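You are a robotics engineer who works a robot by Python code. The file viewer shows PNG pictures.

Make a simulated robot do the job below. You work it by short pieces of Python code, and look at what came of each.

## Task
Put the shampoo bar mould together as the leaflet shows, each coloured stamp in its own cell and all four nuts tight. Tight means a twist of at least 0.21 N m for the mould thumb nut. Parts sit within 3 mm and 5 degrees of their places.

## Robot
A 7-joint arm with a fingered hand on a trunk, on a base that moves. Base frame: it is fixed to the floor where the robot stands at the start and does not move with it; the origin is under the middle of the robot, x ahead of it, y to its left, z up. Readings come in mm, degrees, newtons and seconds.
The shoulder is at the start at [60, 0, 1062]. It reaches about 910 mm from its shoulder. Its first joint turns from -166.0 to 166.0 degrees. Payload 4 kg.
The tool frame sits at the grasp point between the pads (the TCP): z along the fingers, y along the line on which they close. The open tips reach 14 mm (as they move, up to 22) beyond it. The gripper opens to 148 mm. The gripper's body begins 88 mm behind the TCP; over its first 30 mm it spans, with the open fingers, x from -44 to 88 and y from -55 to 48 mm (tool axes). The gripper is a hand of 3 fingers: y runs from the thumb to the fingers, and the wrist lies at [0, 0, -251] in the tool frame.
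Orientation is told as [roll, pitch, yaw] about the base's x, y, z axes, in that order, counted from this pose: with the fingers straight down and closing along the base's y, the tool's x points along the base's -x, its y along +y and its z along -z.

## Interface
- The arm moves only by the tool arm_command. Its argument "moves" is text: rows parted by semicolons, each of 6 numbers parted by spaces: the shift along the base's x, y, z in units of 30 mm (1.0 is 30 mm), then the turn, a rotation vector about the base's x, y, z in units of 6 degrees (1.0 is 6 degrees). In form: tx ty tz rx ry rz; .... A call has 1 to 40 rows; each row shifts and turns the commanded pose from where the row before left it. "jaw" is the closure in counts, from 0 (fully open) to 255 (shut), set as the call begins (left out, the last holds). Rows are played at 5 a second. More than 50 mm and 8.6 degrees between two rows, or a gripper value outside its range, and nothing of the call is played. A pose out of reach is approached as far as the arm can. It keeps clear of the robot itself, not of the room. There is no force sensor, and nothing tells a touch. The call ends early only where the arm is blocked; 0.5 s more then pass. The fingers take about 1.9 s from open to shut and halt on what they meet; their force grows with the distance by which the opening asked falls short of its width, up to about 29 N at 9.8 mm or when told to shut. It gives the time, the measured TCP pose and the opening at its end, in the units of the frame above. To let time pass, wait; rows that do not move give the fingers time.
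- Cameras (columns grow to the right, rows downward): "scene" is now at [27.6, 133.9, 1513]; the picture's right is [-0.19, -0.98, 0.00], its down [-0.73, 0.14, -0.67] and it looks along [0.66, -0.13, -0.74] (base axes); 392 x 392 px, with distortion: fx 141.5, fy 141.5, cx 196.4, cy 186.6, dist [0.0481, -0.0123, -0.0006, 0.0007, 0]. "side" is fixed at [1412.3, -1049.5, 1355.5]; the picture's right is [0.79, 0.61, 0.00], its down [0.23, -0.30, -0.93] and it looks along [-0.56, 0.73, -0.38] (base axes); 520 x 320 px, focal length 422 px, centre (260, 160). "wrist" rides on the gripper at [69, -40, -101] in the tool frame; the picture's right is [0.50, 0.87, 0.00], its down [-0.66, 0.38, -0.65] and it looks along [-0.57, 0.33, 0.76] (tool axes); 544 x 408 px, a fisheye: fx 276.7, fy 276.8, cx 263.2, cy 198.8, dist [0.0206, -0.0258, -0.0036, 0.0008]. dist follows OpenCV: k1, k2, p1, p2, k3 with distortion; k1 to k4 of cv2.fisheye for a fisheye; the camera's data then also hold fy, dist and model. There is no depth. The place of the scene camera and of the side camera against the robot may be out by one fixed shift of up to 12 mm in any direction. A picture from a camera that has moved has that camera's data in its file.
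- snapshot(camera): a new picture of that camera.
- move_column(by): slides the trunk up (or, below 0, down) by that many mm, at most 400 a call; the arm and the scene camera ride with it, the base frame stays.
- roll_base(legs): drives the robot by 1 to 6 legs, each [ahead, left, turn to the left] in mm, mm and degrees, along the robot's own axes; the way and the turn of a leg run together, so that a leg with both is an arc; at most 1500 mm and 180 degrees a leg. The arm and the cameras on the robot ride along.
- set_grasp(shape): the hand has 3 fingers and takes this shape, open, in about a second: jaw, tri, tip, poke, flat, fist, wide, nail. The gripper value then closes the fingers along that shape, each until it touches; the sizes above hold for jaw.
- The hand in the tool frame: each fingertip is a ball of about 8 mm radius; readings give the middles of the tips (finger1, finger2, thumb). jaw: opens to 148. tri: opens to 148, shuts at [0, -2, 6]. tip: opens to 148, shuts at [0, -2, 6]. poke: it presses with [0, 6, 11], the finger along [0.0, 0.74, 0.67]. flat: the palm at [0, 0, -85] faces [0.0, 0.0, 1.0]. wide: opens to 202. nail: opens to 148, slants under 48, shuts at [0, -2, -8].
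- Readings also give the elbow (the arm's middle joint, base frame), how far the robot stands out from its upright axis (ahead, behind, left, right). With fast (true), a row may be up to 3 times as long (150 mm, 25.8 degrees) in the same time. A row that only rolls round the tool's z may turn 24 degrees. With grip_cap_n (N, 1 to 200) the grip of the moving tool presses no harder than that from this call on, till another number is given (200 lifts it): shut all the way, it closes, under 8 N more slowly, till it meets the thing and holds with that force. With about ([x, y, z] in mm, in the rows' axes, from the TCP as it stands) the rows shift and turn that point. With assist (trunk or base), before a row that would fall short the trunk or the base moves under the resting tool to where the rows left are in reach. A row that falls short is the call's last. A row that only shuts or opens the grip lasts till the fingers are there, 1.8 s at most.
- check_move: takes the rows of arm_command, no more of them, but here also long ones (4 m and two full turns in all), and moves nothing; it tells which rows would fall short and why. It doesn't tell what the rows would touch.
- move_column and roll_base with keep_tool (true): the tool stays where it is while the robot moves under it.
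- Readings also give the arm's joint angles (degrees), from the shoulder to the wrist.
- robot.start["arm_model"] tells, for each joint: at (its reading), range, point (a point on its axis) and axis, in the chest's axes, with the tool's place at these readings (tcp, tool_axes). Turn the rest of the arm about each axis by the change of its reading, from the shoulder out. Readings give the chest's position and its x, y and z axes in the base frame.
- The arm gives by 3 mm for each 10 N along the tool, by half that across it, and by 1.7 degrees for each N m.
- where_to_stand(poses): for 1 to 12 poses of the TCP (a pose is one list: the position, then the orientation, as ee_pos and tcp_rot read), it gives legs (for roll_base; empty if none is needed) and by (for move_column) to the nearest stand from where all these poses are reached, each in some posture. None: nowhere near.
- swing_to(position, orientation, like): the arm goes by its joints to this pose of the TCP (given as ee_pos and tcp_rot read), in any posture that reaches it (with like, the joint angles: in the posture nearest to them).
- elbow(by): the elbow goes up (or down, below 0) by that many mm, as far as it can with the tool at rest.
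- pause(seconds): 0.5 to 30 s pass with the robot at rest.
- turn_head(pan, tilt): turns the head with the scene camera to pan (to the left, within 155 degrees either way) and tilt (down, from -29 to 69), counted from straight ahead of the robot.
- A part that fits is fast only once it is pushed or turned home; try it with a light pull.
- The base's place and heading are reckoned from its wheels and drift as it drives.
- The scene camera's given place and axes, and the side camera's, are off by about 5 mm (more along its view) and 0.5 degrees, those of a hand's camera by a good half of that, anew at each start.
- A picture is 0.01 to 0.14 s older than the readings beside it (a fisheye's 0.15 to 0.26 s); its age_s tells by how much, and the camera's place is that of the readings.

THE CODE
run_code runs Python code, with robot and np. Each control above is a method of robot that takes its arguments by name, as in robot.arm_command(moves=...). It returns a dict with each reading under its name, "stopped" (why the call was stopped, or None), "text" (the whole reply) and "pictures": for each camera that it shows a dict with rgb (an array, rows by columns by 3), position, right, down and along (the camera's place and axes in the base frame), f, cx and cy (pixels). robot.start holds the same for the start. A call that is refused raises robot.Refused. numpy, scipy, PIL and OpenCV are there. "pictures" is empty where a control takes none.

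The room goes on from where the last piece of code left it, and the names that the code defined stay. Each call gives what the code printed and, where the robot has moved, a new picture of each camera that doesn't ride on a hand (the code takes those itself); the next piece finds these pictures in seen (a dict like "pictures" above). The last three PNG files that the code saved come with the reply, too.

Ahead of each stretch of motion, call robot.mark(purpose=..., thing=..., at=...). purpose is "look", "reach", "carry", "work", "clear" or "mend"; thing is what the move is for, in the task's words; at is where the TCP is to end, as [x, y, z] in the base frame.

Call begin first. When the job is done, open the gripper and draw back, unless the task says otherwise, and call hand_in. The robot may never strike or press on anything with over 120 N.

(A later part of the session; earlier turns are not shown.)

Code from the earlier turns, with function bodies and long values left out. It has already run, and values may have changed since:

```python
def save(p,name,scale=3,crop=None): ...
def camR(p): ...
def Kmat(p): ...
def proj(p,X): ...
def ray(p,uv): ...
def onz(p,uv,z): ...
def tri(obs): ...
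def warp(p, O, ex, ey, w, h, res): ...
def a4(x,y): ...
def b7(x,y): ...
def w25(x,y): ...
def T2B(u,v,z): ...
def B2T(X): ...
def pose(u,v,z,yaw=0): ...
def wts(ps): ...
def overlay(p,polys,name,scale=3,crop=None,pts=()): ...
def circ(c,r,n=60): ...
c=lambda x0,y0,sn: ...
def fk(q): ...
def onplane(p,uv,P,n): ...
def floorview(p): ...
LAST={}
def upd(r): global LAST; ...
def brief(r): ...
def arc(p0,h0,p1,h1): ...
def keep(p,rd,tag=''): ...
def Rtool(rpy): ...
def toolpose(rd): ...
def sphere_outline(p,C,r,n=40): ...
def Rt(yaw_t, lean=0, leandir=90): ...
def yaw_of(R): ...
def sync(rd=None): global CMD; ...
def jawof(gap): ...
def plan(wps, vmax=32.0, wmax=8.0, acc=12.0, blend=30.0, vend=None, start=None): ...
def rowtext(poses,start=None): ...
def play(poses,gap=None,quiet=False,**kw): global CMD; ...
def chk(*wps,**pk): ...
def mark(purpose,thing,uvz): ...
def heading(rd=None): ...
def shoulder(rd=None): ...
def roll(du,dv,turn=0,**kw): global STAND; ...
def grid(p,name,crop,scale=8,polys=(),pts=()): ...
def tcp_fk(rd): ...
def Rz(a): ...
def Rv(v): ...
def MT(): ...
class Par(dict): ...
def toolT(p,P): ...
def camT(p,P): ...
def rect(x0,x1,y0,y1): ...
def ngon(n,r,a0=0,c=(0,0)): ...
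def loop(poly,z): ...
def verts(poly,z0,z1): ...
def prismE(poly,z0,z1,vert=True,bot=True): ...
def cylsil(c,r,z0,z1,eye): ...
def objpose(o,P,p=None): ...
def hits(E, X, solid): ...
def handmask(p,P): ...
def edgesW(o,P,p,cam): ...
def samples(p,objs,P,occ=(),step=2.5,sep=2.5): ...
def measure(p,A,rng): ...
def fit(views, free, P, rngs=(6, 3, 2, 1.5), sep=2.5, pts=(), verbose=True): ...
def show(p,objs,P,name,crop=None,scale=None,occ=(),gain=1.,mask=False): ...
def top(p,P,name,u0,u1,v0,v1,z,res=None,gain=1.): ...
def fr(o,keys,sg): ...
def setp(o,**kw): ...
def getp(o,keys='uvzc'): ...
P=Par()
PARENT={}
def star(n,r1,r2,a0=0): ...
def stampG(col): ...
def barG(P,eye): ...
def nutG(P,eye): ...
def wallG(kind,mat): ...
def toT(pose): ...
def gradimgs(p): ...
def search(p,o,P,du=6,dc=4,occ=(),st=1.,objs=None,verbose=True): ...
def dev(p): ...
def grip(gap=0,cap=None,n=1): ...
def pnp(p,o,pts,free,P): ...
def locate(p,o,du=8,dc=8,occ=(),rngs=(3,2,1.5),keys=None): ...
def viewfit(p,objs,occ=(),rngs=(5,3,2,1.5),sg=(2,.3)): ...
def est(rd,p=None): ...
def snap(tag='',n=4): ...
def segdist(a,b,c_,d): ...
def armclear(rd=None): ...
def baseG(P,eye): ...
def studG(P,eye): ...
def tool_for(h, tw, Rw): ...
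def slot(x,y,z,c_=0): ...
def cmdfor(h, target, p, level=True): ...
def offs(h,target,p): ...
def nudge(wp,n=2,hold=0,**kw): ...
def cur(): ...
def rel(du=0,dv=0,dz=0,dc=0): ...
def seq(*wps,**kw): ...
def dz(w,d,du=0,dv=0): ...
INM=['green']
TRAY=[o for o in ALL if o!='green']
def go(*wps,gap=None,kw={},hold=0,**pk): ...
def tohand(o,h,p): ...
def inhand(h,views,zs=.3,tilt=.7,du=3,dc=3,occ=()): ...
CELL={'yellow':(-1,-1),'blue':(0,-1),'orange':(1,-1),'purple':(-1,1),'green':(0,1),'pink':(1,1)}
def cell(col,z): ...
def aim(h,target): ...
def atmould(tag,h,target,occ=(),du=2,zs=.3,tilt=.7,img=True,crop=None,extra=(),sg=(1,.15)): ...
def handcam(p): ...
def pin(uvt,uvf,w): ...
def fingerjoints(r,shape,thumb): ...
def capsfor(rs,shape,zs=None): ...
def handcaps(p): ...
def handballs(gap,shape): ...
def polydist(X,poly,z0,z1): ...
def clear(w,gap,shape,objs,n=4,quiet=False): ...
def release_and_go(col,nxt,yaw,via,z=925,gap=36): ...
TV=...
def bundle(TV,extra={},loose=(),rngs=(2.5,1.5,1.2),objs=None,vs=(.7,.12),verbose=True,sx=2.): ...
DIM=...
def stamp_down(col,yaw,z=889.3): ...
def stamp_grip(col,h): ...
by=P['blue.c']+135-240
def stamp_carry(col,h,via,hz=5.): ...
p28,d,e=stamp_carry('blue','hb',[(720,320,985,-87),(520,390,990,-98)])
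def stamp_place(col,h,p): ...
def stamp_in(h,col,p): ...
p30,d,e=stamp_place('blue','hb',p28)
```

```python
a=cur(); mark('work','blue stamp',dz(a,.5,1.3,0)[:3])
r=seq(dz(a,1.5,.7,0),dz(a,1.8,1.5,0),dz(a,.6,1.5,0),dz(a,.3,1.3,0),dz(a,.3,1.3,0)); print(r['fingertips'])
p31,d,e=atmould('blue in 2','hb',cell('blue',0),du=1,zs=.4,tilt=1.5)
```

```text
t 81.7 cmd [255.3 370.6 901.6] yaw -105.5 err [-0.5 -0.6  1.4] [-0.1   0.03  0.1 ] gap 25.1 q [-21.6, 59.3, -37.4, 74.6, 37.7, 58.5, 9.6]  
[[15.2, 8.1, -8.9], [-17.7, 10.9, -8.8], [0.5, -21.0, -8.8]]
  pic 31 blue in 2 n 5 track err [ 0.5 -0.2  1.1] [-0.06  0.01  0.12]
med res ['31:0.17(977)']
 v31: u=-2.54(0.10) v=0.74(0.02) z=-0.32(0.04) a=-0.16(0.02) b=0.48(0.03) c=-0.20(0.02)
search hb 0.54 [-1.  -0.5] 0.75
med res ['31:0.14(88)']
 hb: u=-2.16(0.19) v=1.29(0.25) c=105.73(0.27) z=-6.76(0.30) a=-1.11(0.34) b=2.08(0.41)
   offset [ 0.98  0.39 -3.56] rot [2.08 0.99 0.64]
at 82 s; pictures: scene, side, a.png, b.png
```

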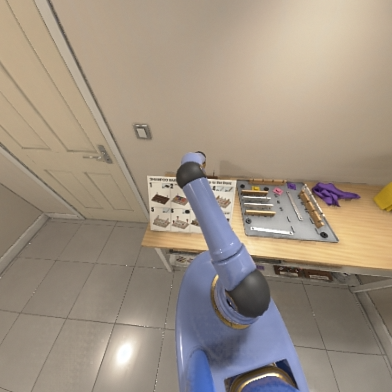

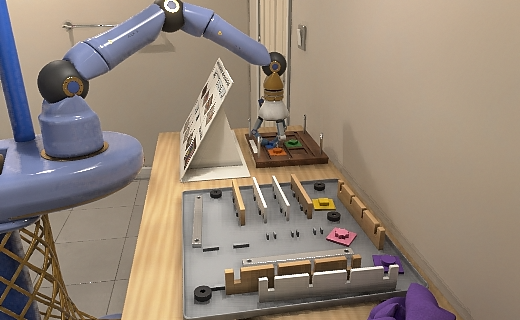

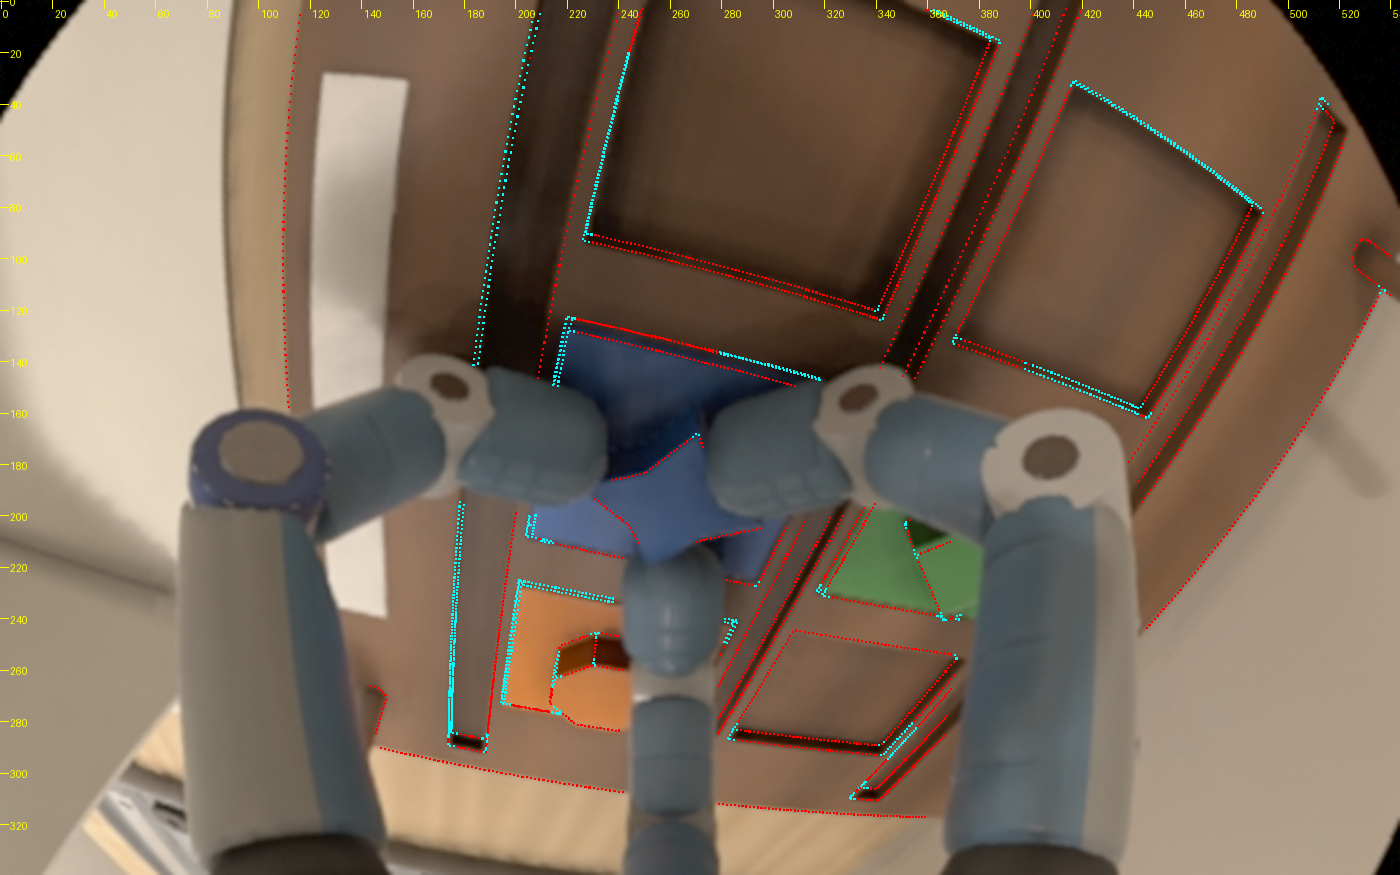

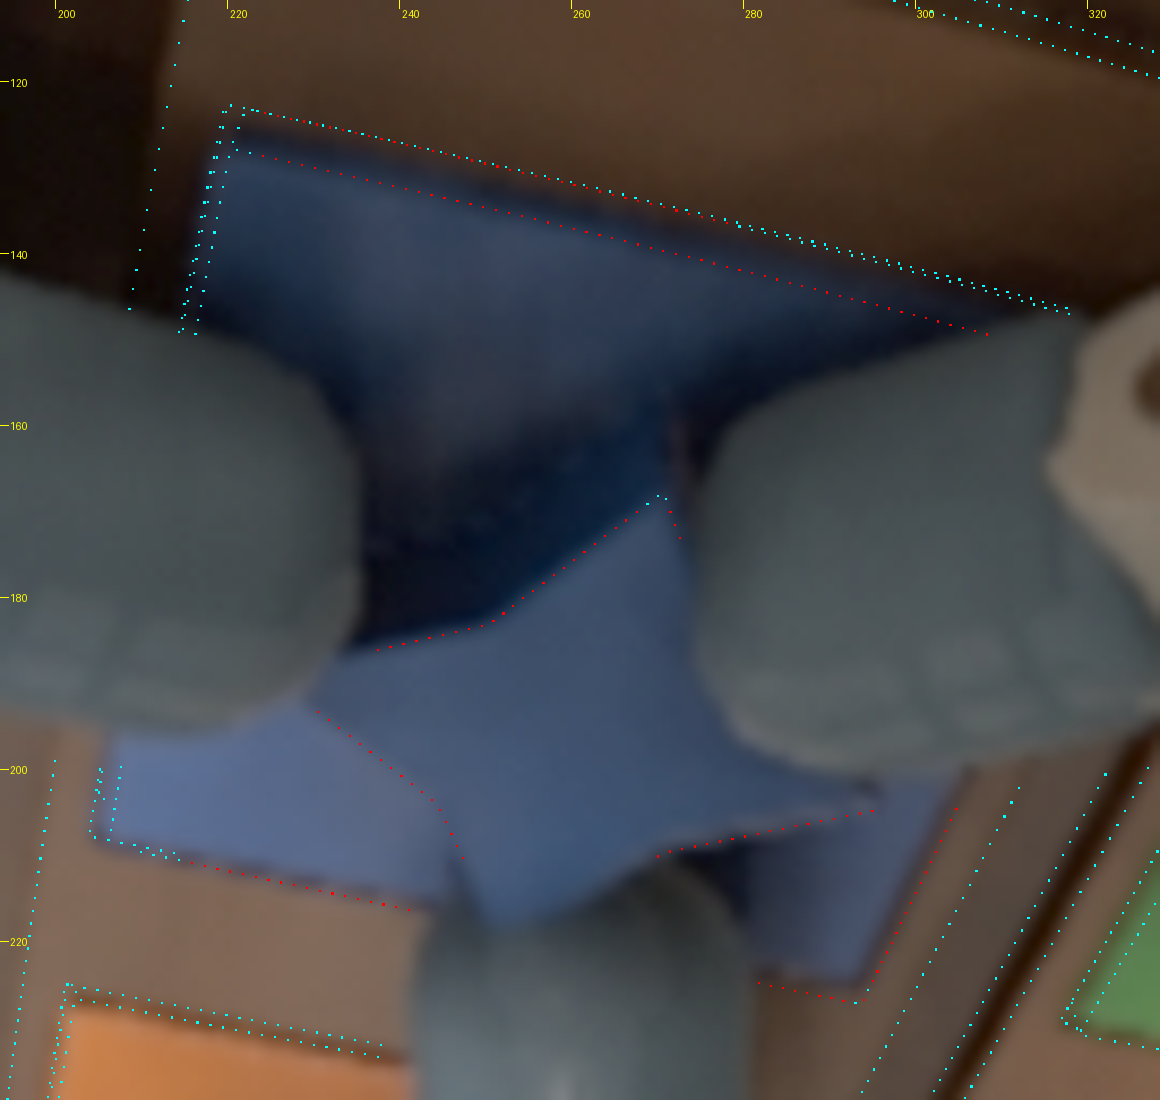

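```python
oth=[o for o in TRAY if o!='yellow']
yu,yv,_,yc=getp('yellow'); print(yu,yv,yc)
for u,v in((yu,yv),(612,424),(606,424),(604,427),(600,427),(600,430)):
    print(u,v); clear((u,v,890.3,yc),35,'nail',oth,3)
for g in(0,8): clear((yu,yv,899,0),g,'nail',oth,3); clear((yu,yv,899,yc),g,'nail',oth,3)
clear((yu,yv,903,0),32,'jaw',oth,3)
```

```text
639.4447456448812 417.9611777589929 -8.19311621256741
639.4447456448812 417.9611777589929
   clear [(-4.6, 'lA', 'f1.1'), (-3.6, 'c4', 'f0.1'), (5.2, 'nut3', 'f2.1')]
612 424
   clear [(-5.2, 'lA', 'f1.2'), (2.2, 'c4', 'f0.1'), (26.1, 'nut2', 'f1.2')]
606 424
   clear [(0.2, 'lA', 'f1.2'), (2.3, 'c4', 'f0.1'), (20.5, 'nut2', 'f1.2')]
604 427
   clear [(0.9, 'lA', 'f1.2'), (5.2, 'c4', 'f0.1'), (19.4, 'nut2', 'f0.2')]
600 427
   clear [(4.7, 'lA', 'f1.2'), (5.2, 'c4', 'f0.1'), (16.2, 'nut2', 'f1.2')]
600 430
   clear [(3.5, 'lA', 'f1.2'), (7.5, 'c4', 'f0.0'), (14.5, 'nut2', 'f0.2')]
   clear [(1.3, 'lA', 'f1.1'), (4.4, 'c4', 'f0.1'), (22.1, 'nut3', 'f2.1')]
   clear [(-0.5, 'lA', 'f1.1'), (7.4, 'c4', 'f0.1'), (22.8, 'nut3', 'f2.1')]
   clear [(-0.3, 'lA', 'f1.1'), (2.7, 'c4', 'f0.1'), (19.1, 'nut3', 'f2.1')]
   clear [(-2.1, 'lA', 'f1.1'), (6.0, 'c4', 'f0.1'), (19.9, 'nut3', 'f2.1')]
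   clear [(-1.7, 'lA', 'f1.1'), (1.4, 'c4', 'f0.1'), (17.6, 'nut3', 'f2.2')]
at 82 s; pictures: none, as the robot has not moved
```

```python
def placed(col):
    PARENT[col]='base'; setp(col,u=CELL[col][0]*P['mb.px'],v=CELL[col][1]*P['mb.py'],z=-4.3,c=0); INM.append(col)
placed('blue'); a=cur(); mark('clear','blue stamp',dz(a,70)[:3]); grip(35)
go(dz(a,22),acc=9,vend=30)
mark('reach','yellow stamp',(yu,yv-1.5,897))
go(dz(a,80),(520,410,990,-30),(yu,yv-1.5,985,0),(yu,yv-1.5,935,0),gap=3,blend=40,acc=25,vend=6,hold=1); print(LAST['fingertips'])
p32=snap('yellow hover'); viewfit(p32,['lA','c4','c3','nut2','nut3','pink'],TRAY); locate(p32,'yellow',3,3,occ=oth)
show(p32,TRAY,P,'a.png',crop=(0,0,544,340),mask=True)
```

```text
t 82.9 cmd [255.3 370.6 901.6] yaw -105.5 err [-0.4 -0.4  1. ] [-0.1   0.03  0.2 ] gap 33.3 q [-21.6, 59.4, -37.3, 74.4, 37.7, 58.5, 9.7]  
   tips [[19.2, 11.8, -9.0], [-22.1, 12.6, -9.1], [0.3, -26.6, -8.7]]
t 84.0 cmd [255.3 370.6 923.6] yaw -105.5 err [-2.2  0.1 -0.1] [0.  0.  0.2] gap 35.1 q [-22.1, 57.4, -38.0, 74.3, 36.6, 60.5, 10.5]  
t 88.5 cmd [639.4 416.5 935. ] yaw -0.0 err [ 0.5  1.5 -0.4] [-0.1 -0.   0.2] gap 3.7 q [30.2, 65.2, -17.1, 46.0, 16.3, 70.8, -117.3]  
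[[8.5, 5.1, -8.4], [-7.7, 3.5, -9.2], [0.0, -9.8, -7.8]]
  pic 32 yellow hover n 5 track err [1.5 1.4 0.2] [-0.2   0.02  0.21]
med res ['32:0.34(656)']
 v32: u=2.20(0.08) v=-0.53(0.05) z=-0.96(0.08) a=-0.46(0.06) b=0.27(0.04) c=0.33(0.03)
search yellow 0.58 [1. 0.] 0.0
med res ['32:0.26(91)']
 yellow: u=640.38(0.08) v=417.62(0.08) c=-8.67(0.39)
at 89 s; pictures: scene, side, a.png
```

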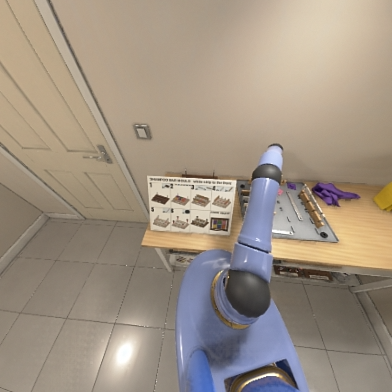

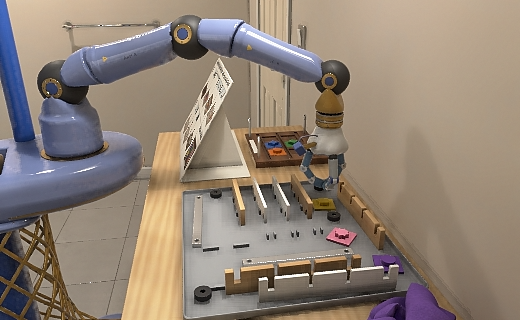

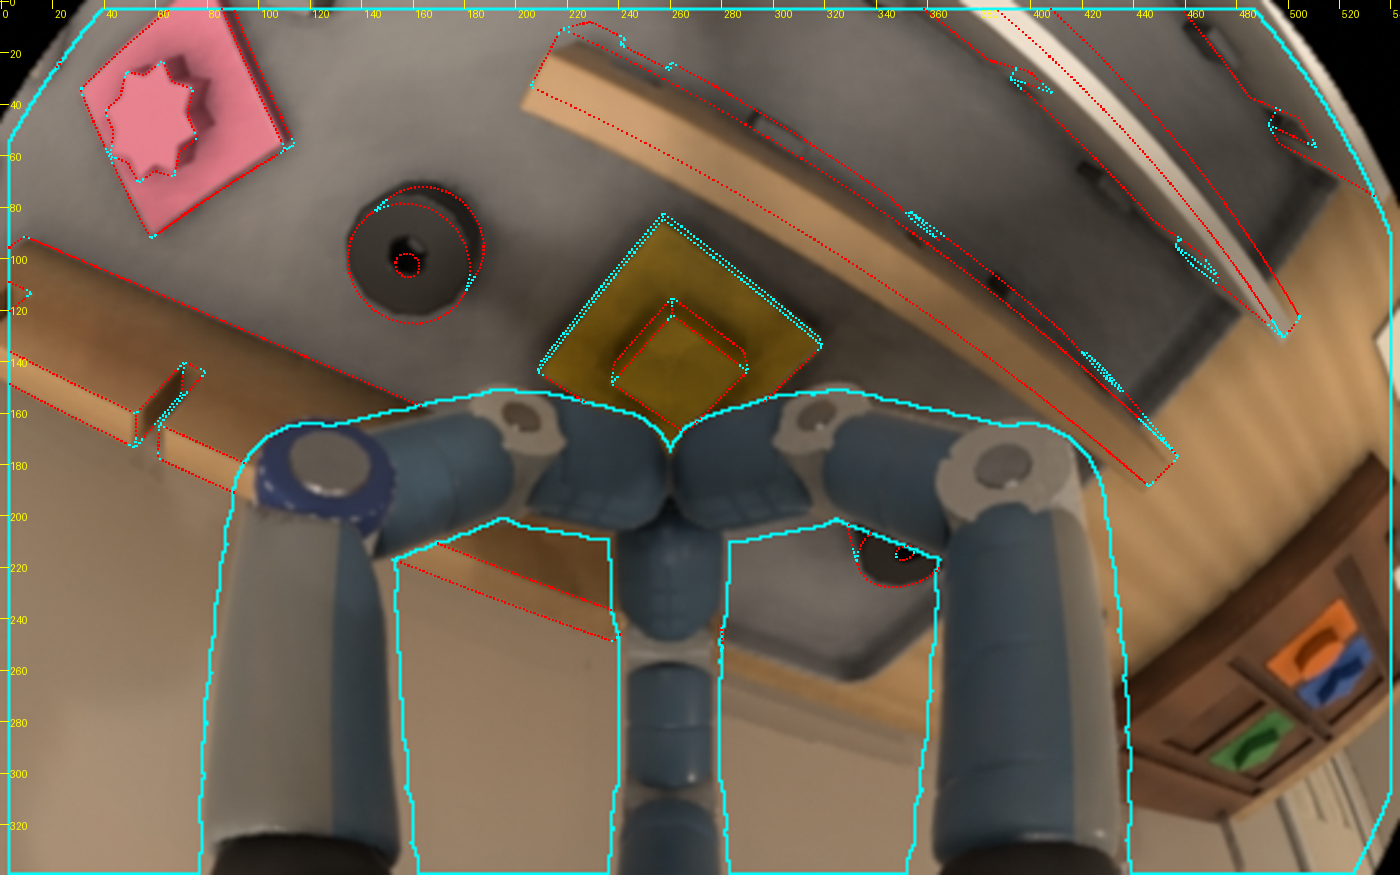

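```python
setp('v32',u=1,v=0,z=0,a=0,b=0,c=0)
for o in('c4','c3','nut3','pink','lA','yellow'): search(p32,o,P,5,0 if o=='nut3' else 1,occ=TRAY,st=.5)
fit([(p32,['c4','c3','nut3','pink','lA','yellow','nut2'],[])],{k:v for o in('c4','c3','nut3','pink','lA','yellow') for k,v in fr(o,'uv' if o=='nut3' else 'uvc',2).items()},P,rngs=(3,2,1.5))
show(p32,TRAY,P,'a.png',crop=(0,0,544,340))
TV=[(q,[o for o in l if o!='blue']) for q,l in TV]+[(p32,TRAY)]
bundle(TV,{**DIM,**fr('s1','uv',4),**fr('s1','c',.4),'pink.r':1,'pink.ri':1,'purple.r':1,'yellow.r':1},loose=(1,2,3,5,8,10,12,19),rngs=(3,2,1.5,1.2))
show(p32,TRAY,P,'b.png',crop=(0,0,544,340))
```

```text
search c4 0.51 [-1.5  4.5] 0.25
search c3 0.59 [-1.  4.] 0.5
search nut3 0.64 [ 0.  -0.5] 0
search pink 0.66 [0.5 0. ] 0.75
search lA 0.55 [0. 2.] 0.0
search yellow 0.58 [-1.   1.5] 0.5
med res ['32:0.21(1065)']
 c4: u=615.61(0.08) v=368.45(0.03) c=1.02(0.03)
 c3: u=615.95(0.29) v=318.36(0.04) c=0.98(0.07)
 nut3: u=706.70(0.09) v=421.92(0.09)
 pink: u=781.43(0.06) v=413.70(0.06) c=48.75(0.22)
 lA: u=717.46(0.13) v=473.23(0.04) c=0.84(0.04)
 yellow: u=639.08(0.08) v=418.93(0.08) c=-8.38(0.42)
med res ['1:0.17(613)', '2:0.13(1407)', '3:0.15(1191)', '5:0.13(1167)', '8:0.14(1295)', '10:0.15(1356)', '12:0.16(1086)', '19:0.20(875)', '25:0.14(1130)', '32:0.20(1126)']
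 yellow: u=639.29(0.65) v=417.97(0.57) c=-8.31(0.39)
 purple: u=884.82(0.82) v=465.45(0.82) c=-14.73(0.64)
 pink: u=780.90(0.65) v=412.69(0.61) c=48.57(0.24)
 barA: u=659.92(0.63) v=122.19(0.55) c=-2.50(0.15)
 barB: u=840.31(0.56) v=306.39(0.66) c=89.97(0.16)
 nut1: u=549.45(0.60) v=169.21(0.63)
 nut2: u=553.32(0.74) v=433.43(0.70)
 nut3: u=706.41(0.65) v=420.72(0.57)
 nut4: u=916.65(0.73) v=124.10(0.83)
 c1: u=616.79(0.52) v=217.20(0.53) c=0.86(0.16)
 c2: u=616.17(0.51) v=267.38(0.53) c=0.79(0.16)
 c3: u=615.38(0.53) v=317.60(0.53) c=0.88(0.16)
 c4: u=614.33(0.58) v=368.02(0.56) c=0.92(0.16)
 lA: u=717.16(0.75) v=471.86(0.61) c=0.88(0.17)
 lB: u=909.59(0.61) v=280.59(0.79) c=90.78(0.16)
 lW: u=943.01(0.68) v=332.91(0.88) c=89.30(0.18)
 orange0: u=824.05(0.61) v=156.35(0.65) c=49.30(0.17)
 green0: u=728.70(0.56) v=174.92(0.54) c=0.30(0.34)
 v1: u=0.32(1.90) v=-0.90(1.88) z=1.95(0.89) a=0.06(0.11) b=-0.10(0.13) c=0.06(0.26)
 v2: u=0.24(0.58) v=-1.00(0.49) z=-0.72(0.42) a=-0.10(0.08) b=-0.02(0.08) c=-0.07(0.07)
 v3: u=0.74(0.58) v=3.13(0.49) z=5.48(0.42) a=1.03(0.08) b=-0.57(0.07) c=0.05(0.07)
 v5: u=-0.01(0.53) v=1.64(0.47) z=-1.64(0.42) a=0.01(0.08) b=-0.11(0.07) c=-0.01(0.07)
 v8: u=-0.98(0.57) v=1.31(0.48) z=-0.50(0.41) a=0.03(0.08) b=-0.10(0.07) c=-0.02(0.07)
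 v10: u=-0.27(0.56) v=-0.52(0.48) z=-2.07(0.41) a=0.01(0.08) b=-0.14(0.07) c=-0.07(0.07)
 v12: u=0.45(0.55) v=-0.60(0.48) z=-1.51(0.42) a=-0.08(0.08) b=-0.01(0.07) c=-0.06(0.07)
 v19: u=0.60(0.61) v=0.62(0.57) z=-0.61(0.42) a=-0.03(0.08) b=0.07(0.08) c=0.00(0.08)
 v25: u=-0.38(0.51) v=0.14(0.51) z=0.56(0.41) a=-0.03(0.07) b=0.06(0.08) c=0.03(0.07)
 v32: u=0.58(0.57) v=-0.04(0.56) z=-0.60(0.42) a=-0.07(0.08) b=0.04(0.08) c=-0.02(0.08)
 X: a=-0.17(0.07) b=0.10(0.12) c=-0.12(0.13) x=1.73(0.60) y=0.79(0.59)
 st: w=48.91(0.09) t=5.04(0.05) e=9.29(0.06)
 bar: l=212.01(0.36) w=17.87(0.04) t=9.76(0.06) hs=188.54(0.33) hr=4.93(0.03)
 nut: r=14.45(0.04) t=13.39(0.07)
 cross: l=160.13(0.28) h=40.06(0.08) sd=18.09(0.10) so=66.26(0.13) sw=10.99(0.11) sn=6.80(0.12)
 long: l=235.56(0.40) h=44.75(0.08) sd=23.00(0.11) so=98.11(0.18) si=32.09(0.10) sw=11.41(0.09) sn=6.94(0.16)
 wall: wood=10.53(0.04) white=6.73(0.05)
 tray: z=881.69(0.49) a=0.00(0.00)
 s1: u=-1.61(2.36) v=-0.97(2.07) c=-0.12(0.26)
 pink: r=14.97(0.35) ri=11.23(0.16)
 purple: r=12.37(0.22)
 yellow: r=15.58(0.09)
at 89 s; pictures: a.png, b.png
```

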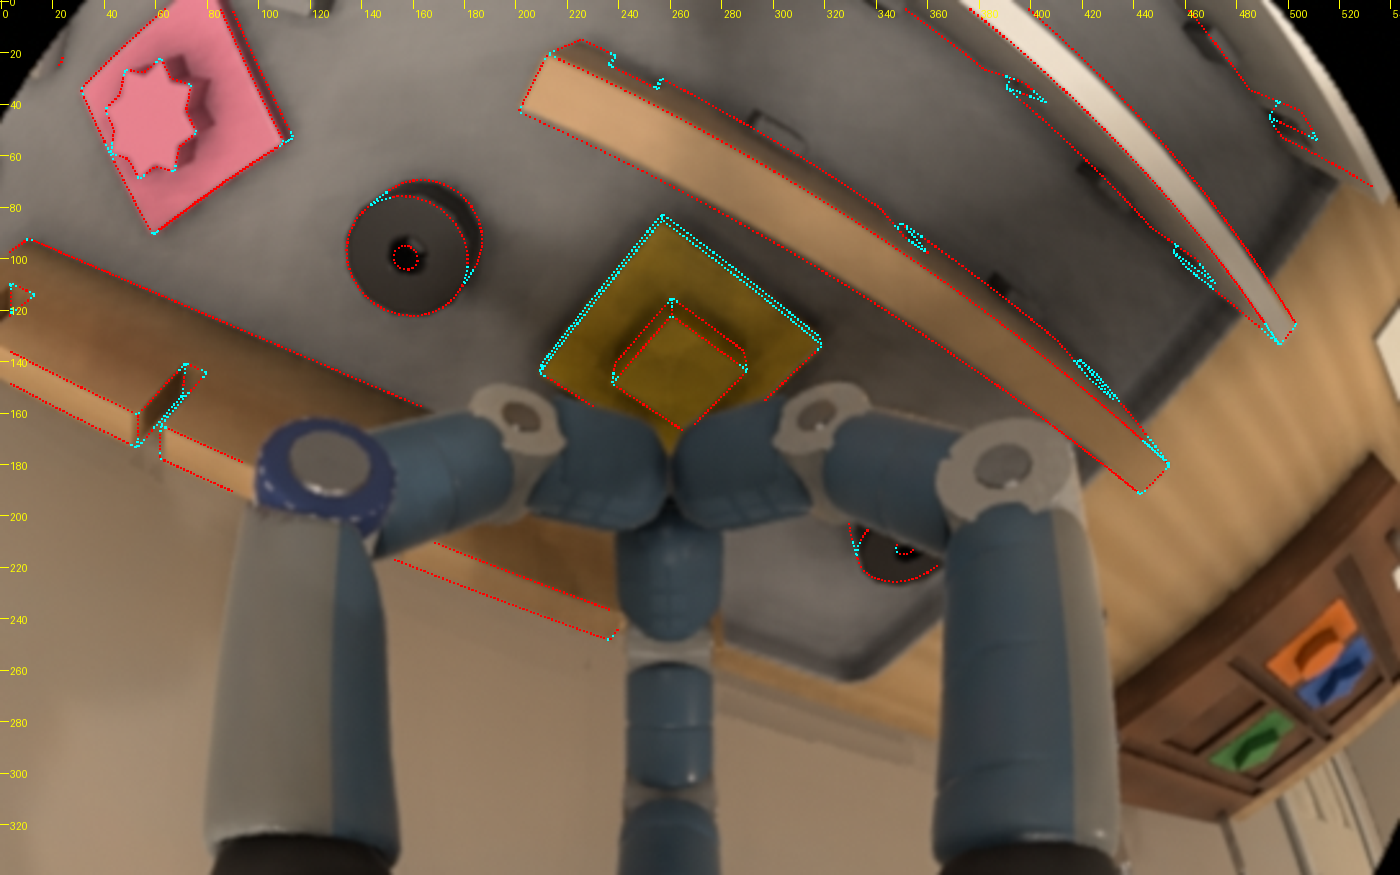

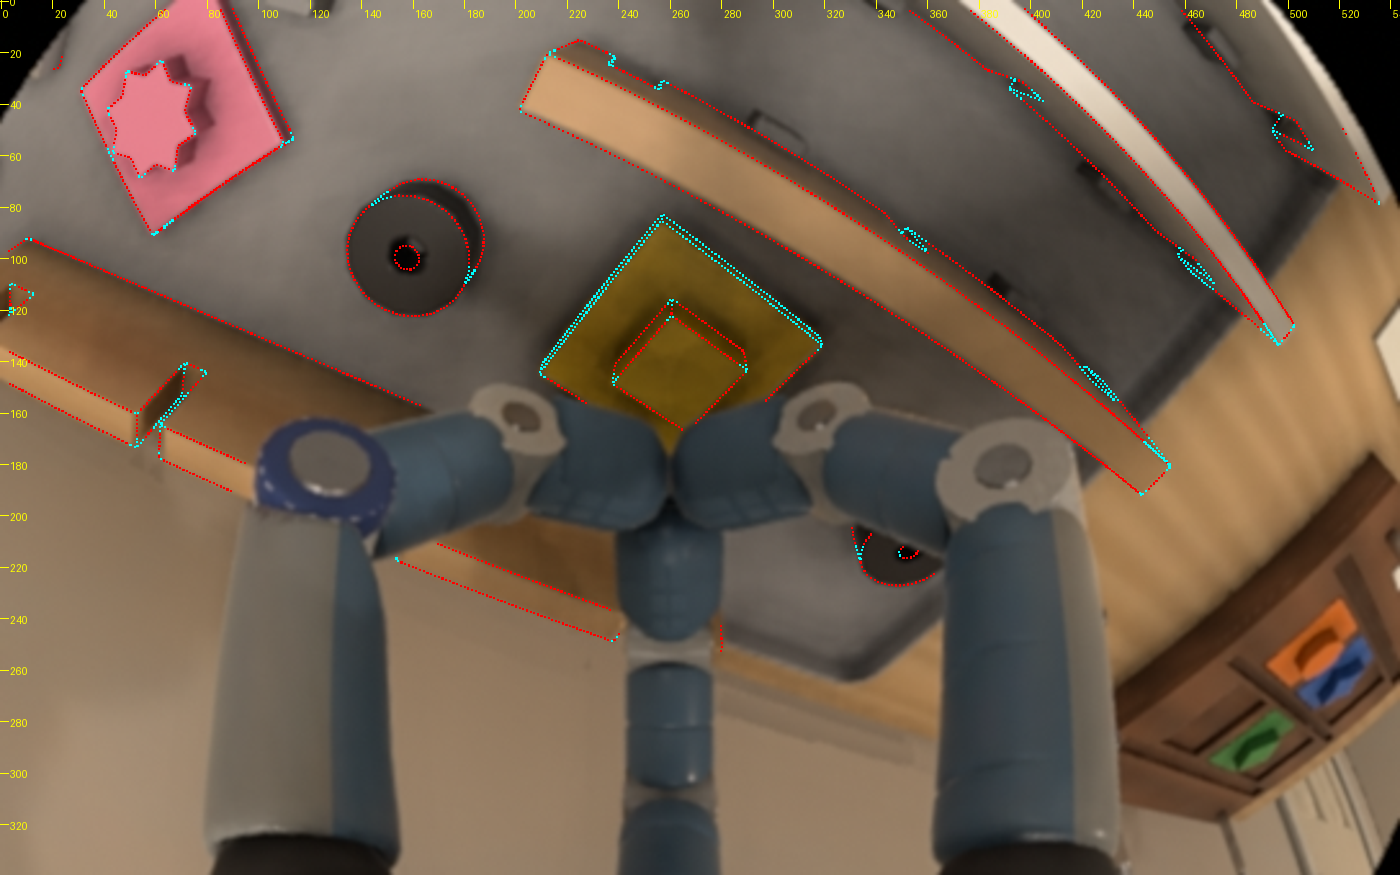

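```python
setp('st',w=49.1,t=4.8,e=9.5); P['tray.z']=882.2
yu,yv,_,yc=getp('yellow')
for v in(416,417,418):
  for y in(0,-3): print(v,y,end=''); clear((yu,v,897.5,y),3,'nail',oth,2)
for u,v in((620,417),(610,418),(603,422),(597,428)): print(u,v,end=''); clear((u,v,897.5,0),3,'nail',oth,2)
for u,v in((600,427),(597,428),(595,428)): print(u,v,end=''); clear((u,v,890.3,yc),35,'nail',oth,3)
```

```text
416 0   clear [(-0.8, 'c4', 'f0.1'), (1.7, 'lA', 'f1.1')]
416 -3   clear [(0.0, 'c4', 'f0.1'), (1.5, 'lA', 'f1.1')]
417 0   clear [(-0.1, 'c4', 'f0.1'), (1.0, 'lA', 'f1.1')]
417 -3   clear [(0.8, 'c4', 'f0.1'), (1.0, 'lA', 'f1.1')]
418 0   clear [(0.2, 'lA', 'f1.1'), (0.6, 'c4', 'f0.1')]
418 -3   clear [(0.3, 'lA', 'f1.1'), (1.6, 'c4', 'f0.1')]
620 417   clear [(0.1, 'c4', 'f0.1'), (0.8, 'lA', 'f1.1')]
610 418   clear [(1.0, 'c4', 'f0.1'), (6.0, 'lA', 'f1.1')]
603 422   clear [(4.5, 'c4', 'f0.1'), (9.9, 'lA', 'f1.1')]
597 428   clear [(9.3, 'c4', 'f0.1'), (12.0, 'lA', 'f1.1')]
600 427   clear [(2.1, 'c4', 'f0.1'), (4.0, 'lA', 'f1.2'), (17.0, 'nut2', 'f0.2')]
597 428   clear [(3.1, 'c4', 'f0.1'), (6.4, 'lA', 'f1.2'), (14.2, 'nut2', 'f0.2')]
595 428   clear [(3.1, 'c4', 'f0.1'), (8.3, 'lA', 'f1.2'), (12.8, 'nut2', 'f0.2')]
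at 89 s; pictures: none, as the robot has not moved
```

```python
print(pin((127,180),(400,181),9),pin((201,162),(319,161),8))
mark('work','yellow stamp',(597,428,897))
r=go((yu-1,416.2,912,-3),(yu-1,416.2,896.8,-3),gap=0,vmax=10,acc=7,vend=3,blend=6); print(r['fingertips'])
p33=snap('yellow press')
r=go((612,416.2,896.8,-3),(596,427,896.8,-3),vmax=8,acc=4,vend=4,blend=6); print(r['fingertips'])
p34=snap('yellow slid'); show(p33,TRAY,P,'a.png',crop=(0,0,544,340)); show(p34,TRAY,P,'b.png',crop=(0,0,544,340))
```

```text
(array([ 51.1, -41. ]), array([ 53.7, -43.6])) (array([ 30.3, -15.2]), array([ 31.3, -15.5]))
t 90.0 cmd [638.3 416.2 896.8] yaw -3.0 err [2.  1.5 2. ] [ 0.1  -0.01  0.1 ] gap 0.0 q [29.1, 68.3, -19.3, 47.2, 19.6, 66.9, -115.6]  
[[6.6, 4.1, -8.3], [-6.5, 4.8, -7.8], [0.5, -7.0, -8.3]]
  pic 33 yellow press n 5 track err [1.3 1.6 2.5] [0.06 0.06 0.14]
t 91.8 cmd [596.  427.  896.8] yaw -3.0 err [0.2 0.2 2. ] [ 0.1  -0.01  0.1 ] gap 0.0 q [24.9, 67.1, -18.9, 49.6, 19.2, 65.7, -111.8]  
[[6.6, 4.1, -8.3], [-6.5, 4.8, -7.8], [0.5, -7.0, -8.3]]
  pic 34 yellow slid n 5 track err [0.4 0.7 2.3] [0.02 0.01 0.09]
at 92 s; pictures: scene, side, a.png, b.png
```

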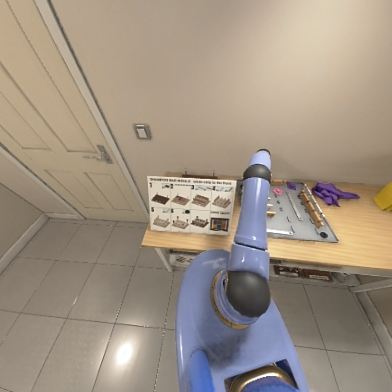

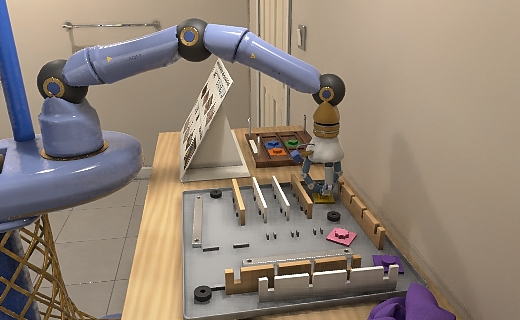

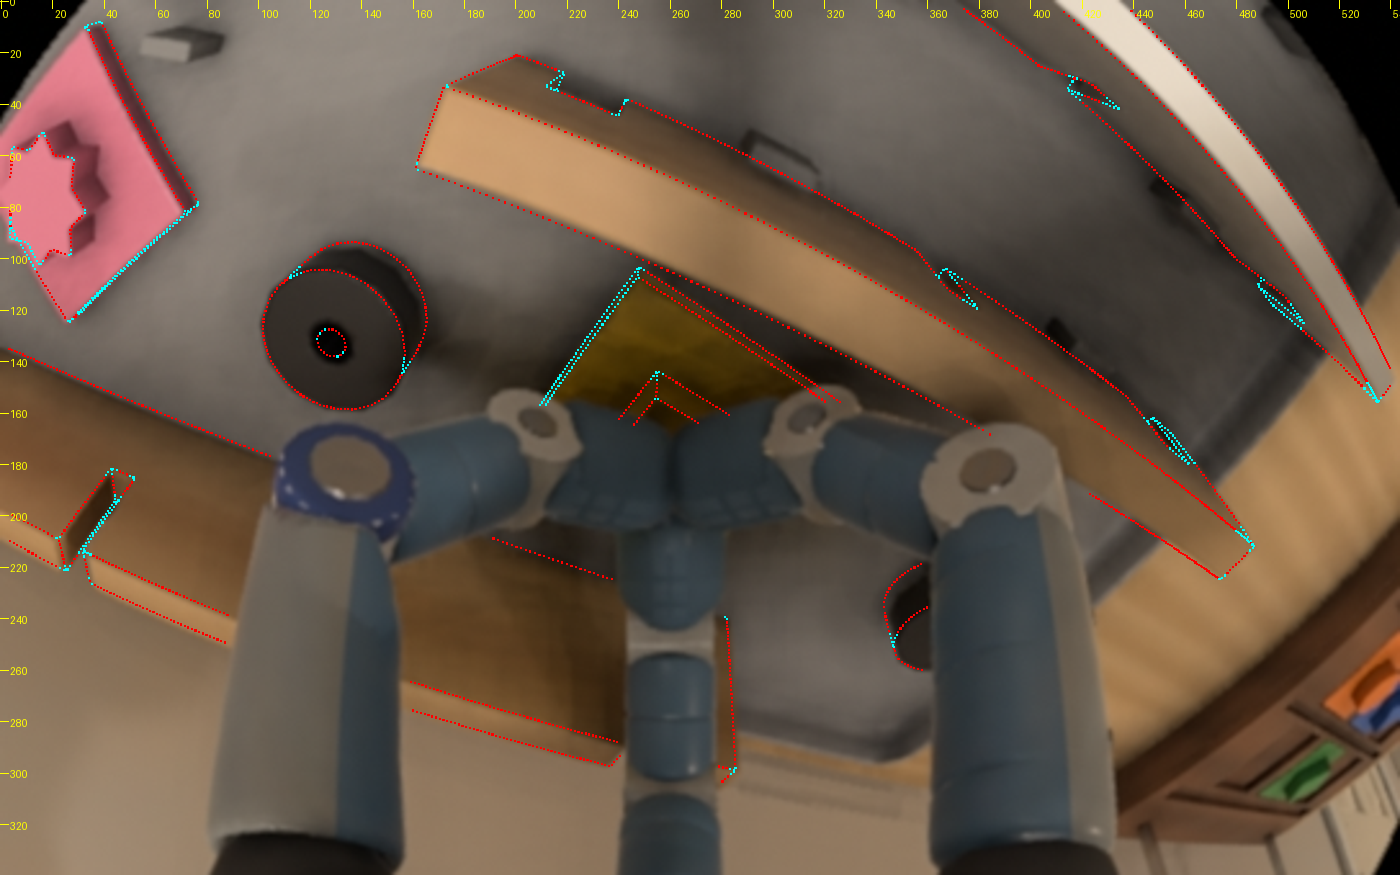

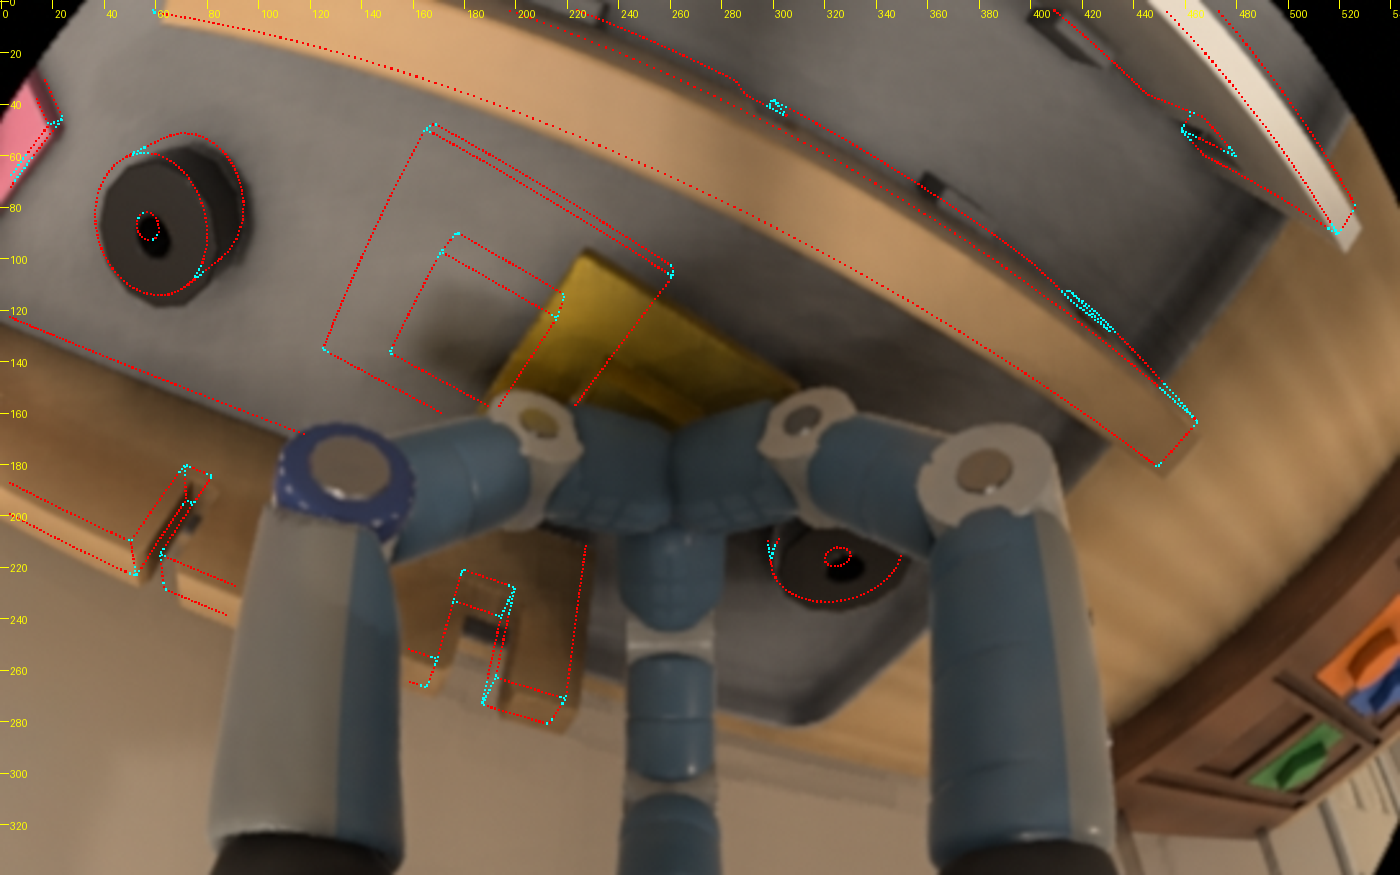

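```python
setp('v34',u=1.3,v=-1.5); viewfit(p34,['lA','c4','c3','nut2','nut3'],oth,rngs=(5,3,2,1.5))
setp('yellow',u=607,v=421,c=-10); search(p34,'yellow',P,7,8,occ=oth,st=.7); locate(p34,'yellow',0,0,occ=oth)
show(p34,TRAY,P,'a.png',crop=(120,40,380,200),gain=1.3)
yu,yv,_,yc=getp('yellow'); clear((yu,yv,890.3,yc),35,'nail',oth,3)
```

```text
med res ['34:0.25(861)']
 v34: u=3.08(0.04) v=-1.09(0.02) z=-0.93(0.04) a=-0.32(0.03) b=0.28(0.04) c=0.15(0.02)
search yellow 0.53 [2.8 5.6] 2.0
med res ['34:0.18(106)']
 yellow: u=609.58(0.11) v=426.74(0.04) c=-8.10(0.18)
   clear [(-4.6, 'lA', 'f1.2'), (1.7, 'c4', 'f0.1'), (24.8, 'nut2', 'f0.2')]
at 92 s; pictures: a.png
```

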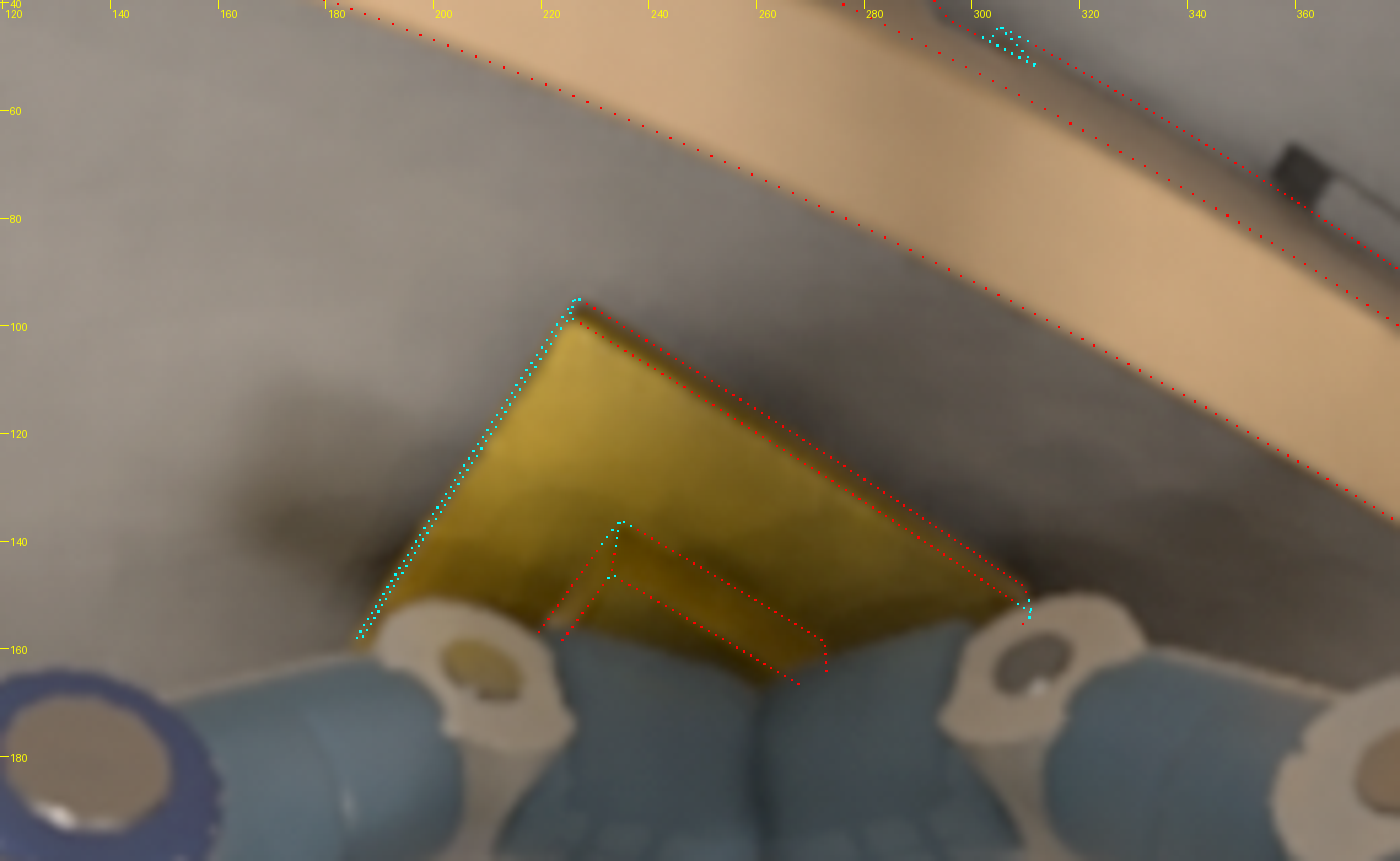

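```python
mark('work','yellow stamp',(584,428,896))
r=go((595,427,895.8,-3),(583,428,895.8,-3),vmax=5,acc=3,vend=3,blend=1)
mark('reach','yellow stamp',(597,428,889.3))
r=go((583,428,908,-4),(597,428,932,yc),vmax=12,acc=7,vend=6,blend=10)
r=play([CMD]*2,35)
p35=snap('yellow hover 2'); viewfit(p35,['lA','c4','c3','nut2','nut3'],oth,rngs=(4,3,2,1.5))
setp('yellow',u=597,v=428); search(p35,'yellow',P,9,8,occ=oth,st=.7); locate(p35,'yellow',0,0,occ=oth)
show(p35,TRAY,P,'a.png',crop=(0,0,544,340),gain=1.3)
yu,yv,_,yc=getp('yellow'); clear((yu,yv,890.3,yc),35,'nail',oth,3)
```

```text
t 93.1 cmd [583.  428.  895.8] yaw -3.0 err [0.4 1.1 1.9] [ 0.1  -0.01  0.1 ] gap 0.0 q [23.6, 66.4, -18.8, 51.3, 19.1, 64.6, -110.8]  
t 94.5 cmd [597. 428. 932.] yaw -8.1 err [-1.2  0.3  0.2] [ 0.3  -0.04 -0.1 ] gap 0.0 q [24.6, 64.3, -19.8, 49.2, 19.1, 68.8, -106.4]  
t 95.9 cmd [597. 428. 932.] yaw -8.1 err [-1.1  0.3 -0.1] [ 0.3  -0.04 -0.1 ] gap 33.4 q [24.6, 64.3, -19.8, 49.2, 19.1, 68.8, -106.4]  
  pic 35 yellow hover 2 n 5 track err [-0.2  0.8  0.7] [ 0.22 -0.04 -0.09]
med res ['35:0.23(655)']
 v35: u=0.74(0.07) v=0.74(0.03) z=-0.72(0.07) a=-0.31(0.05) b=0.33(0.06) c=0.19(0.02)
search yellow 0.63 [2.2 0.8] 0.0
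med res ['35:0.20(114)']
 yellow: u=599.42(0.06) v=428.54(0.06) c=-8.59(0.30)
   clear [(3.7, 'c4', 'f0.1'), (3.8, 'lA', 'f1.2'), (15.5, 'nut2', 'f0.2')]
at 96 s; pictures: scene, side, a.png
```

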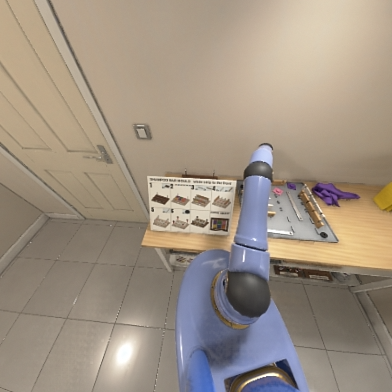

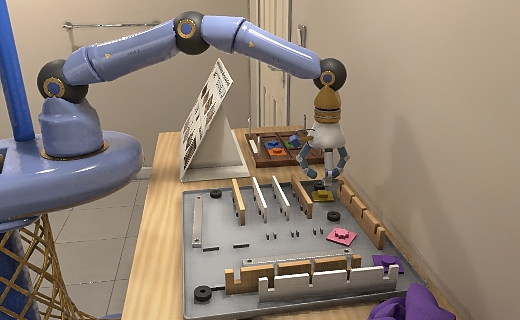

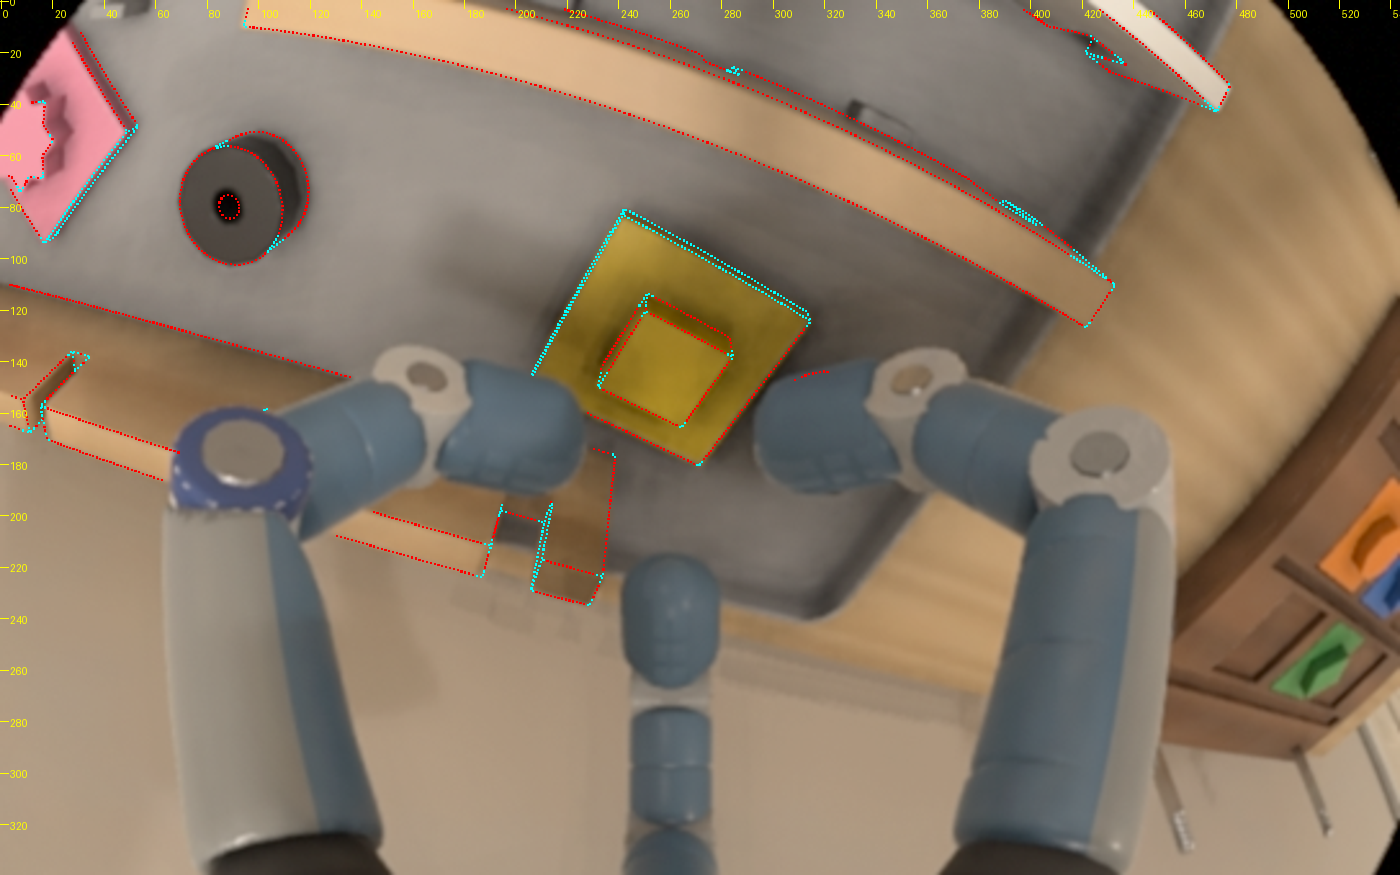

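```python
def stamp_down(col,yaw,z=889.3,err=(0.3,.5)):
    u0,v0=getp(col,'uv'); a=np.radians(yaw+115); u=u0-.6*np.cos(a)-err[0]; v=v0-.6*np.sin(a)-err[1]
    go((u,v,min(912,cur()[2]-8),yaw),(u,v,z,yaw),vmax=12,acc=8,vend=3.5,blend=8)
    p=snap(col+' down',n=1); Q=Par(P); search(p,col,Q,10,4,st=1.); d=np.array([Q[col+'.u']-u0,Q[col+'.v']-v0])
    return p,np.linalg.norm(d)
p36,d=stamp_down('yellow',yc,err=(1.3,1.2))
if d<3.5: p37,r=stamp_grip('yellow','hy')
```

```text
t 97.6 cmd [598.3 426.8 889.3] yaw -8.6 err [-1.4  1.3 -0.1] [ 0.1  -0.02 -0.21] gap 33.5 q [25.1, 68.0, -18.8, 49.6, 19.4, 64.8, -106.2]  
  pic 36 yellow down n 2 track err [-0.3  1.5  0.1] [ 0.09  0.03 -0.14]
search yellow 0.6 [-1.  0.] 1.0
t 98.9 cmd [598.3 426.8 889.3] yaw -8.6 err [-1.2  1.3 -0.2] [ 0.1  -0.02 -0.21] gap 22.8 q [25.1, 67.9, -18.8, 49.6, 19.4, 64.8, -106.3]  
   tips [[16.8, 8.8, -8.3], [-17.5, 9.0, -8.4], [0.6, -18.4, -9.7]]
  pic 37 yellow gripped n 5 track err [-0.1  1.6  0.3] [ 0.13  0.02 -0.11]
search hy 0.54 [-0.5  1. ] 2.0
med res ['37:0.20(119)']
 hy: u=0.84(0.14) v=0.92(0.16) c=0.98(0.29) z=-6.66(0.22) a=0.26(0.20) b=-0.06(0.24)
at 99 s; pictures: scene, side, a.png
```

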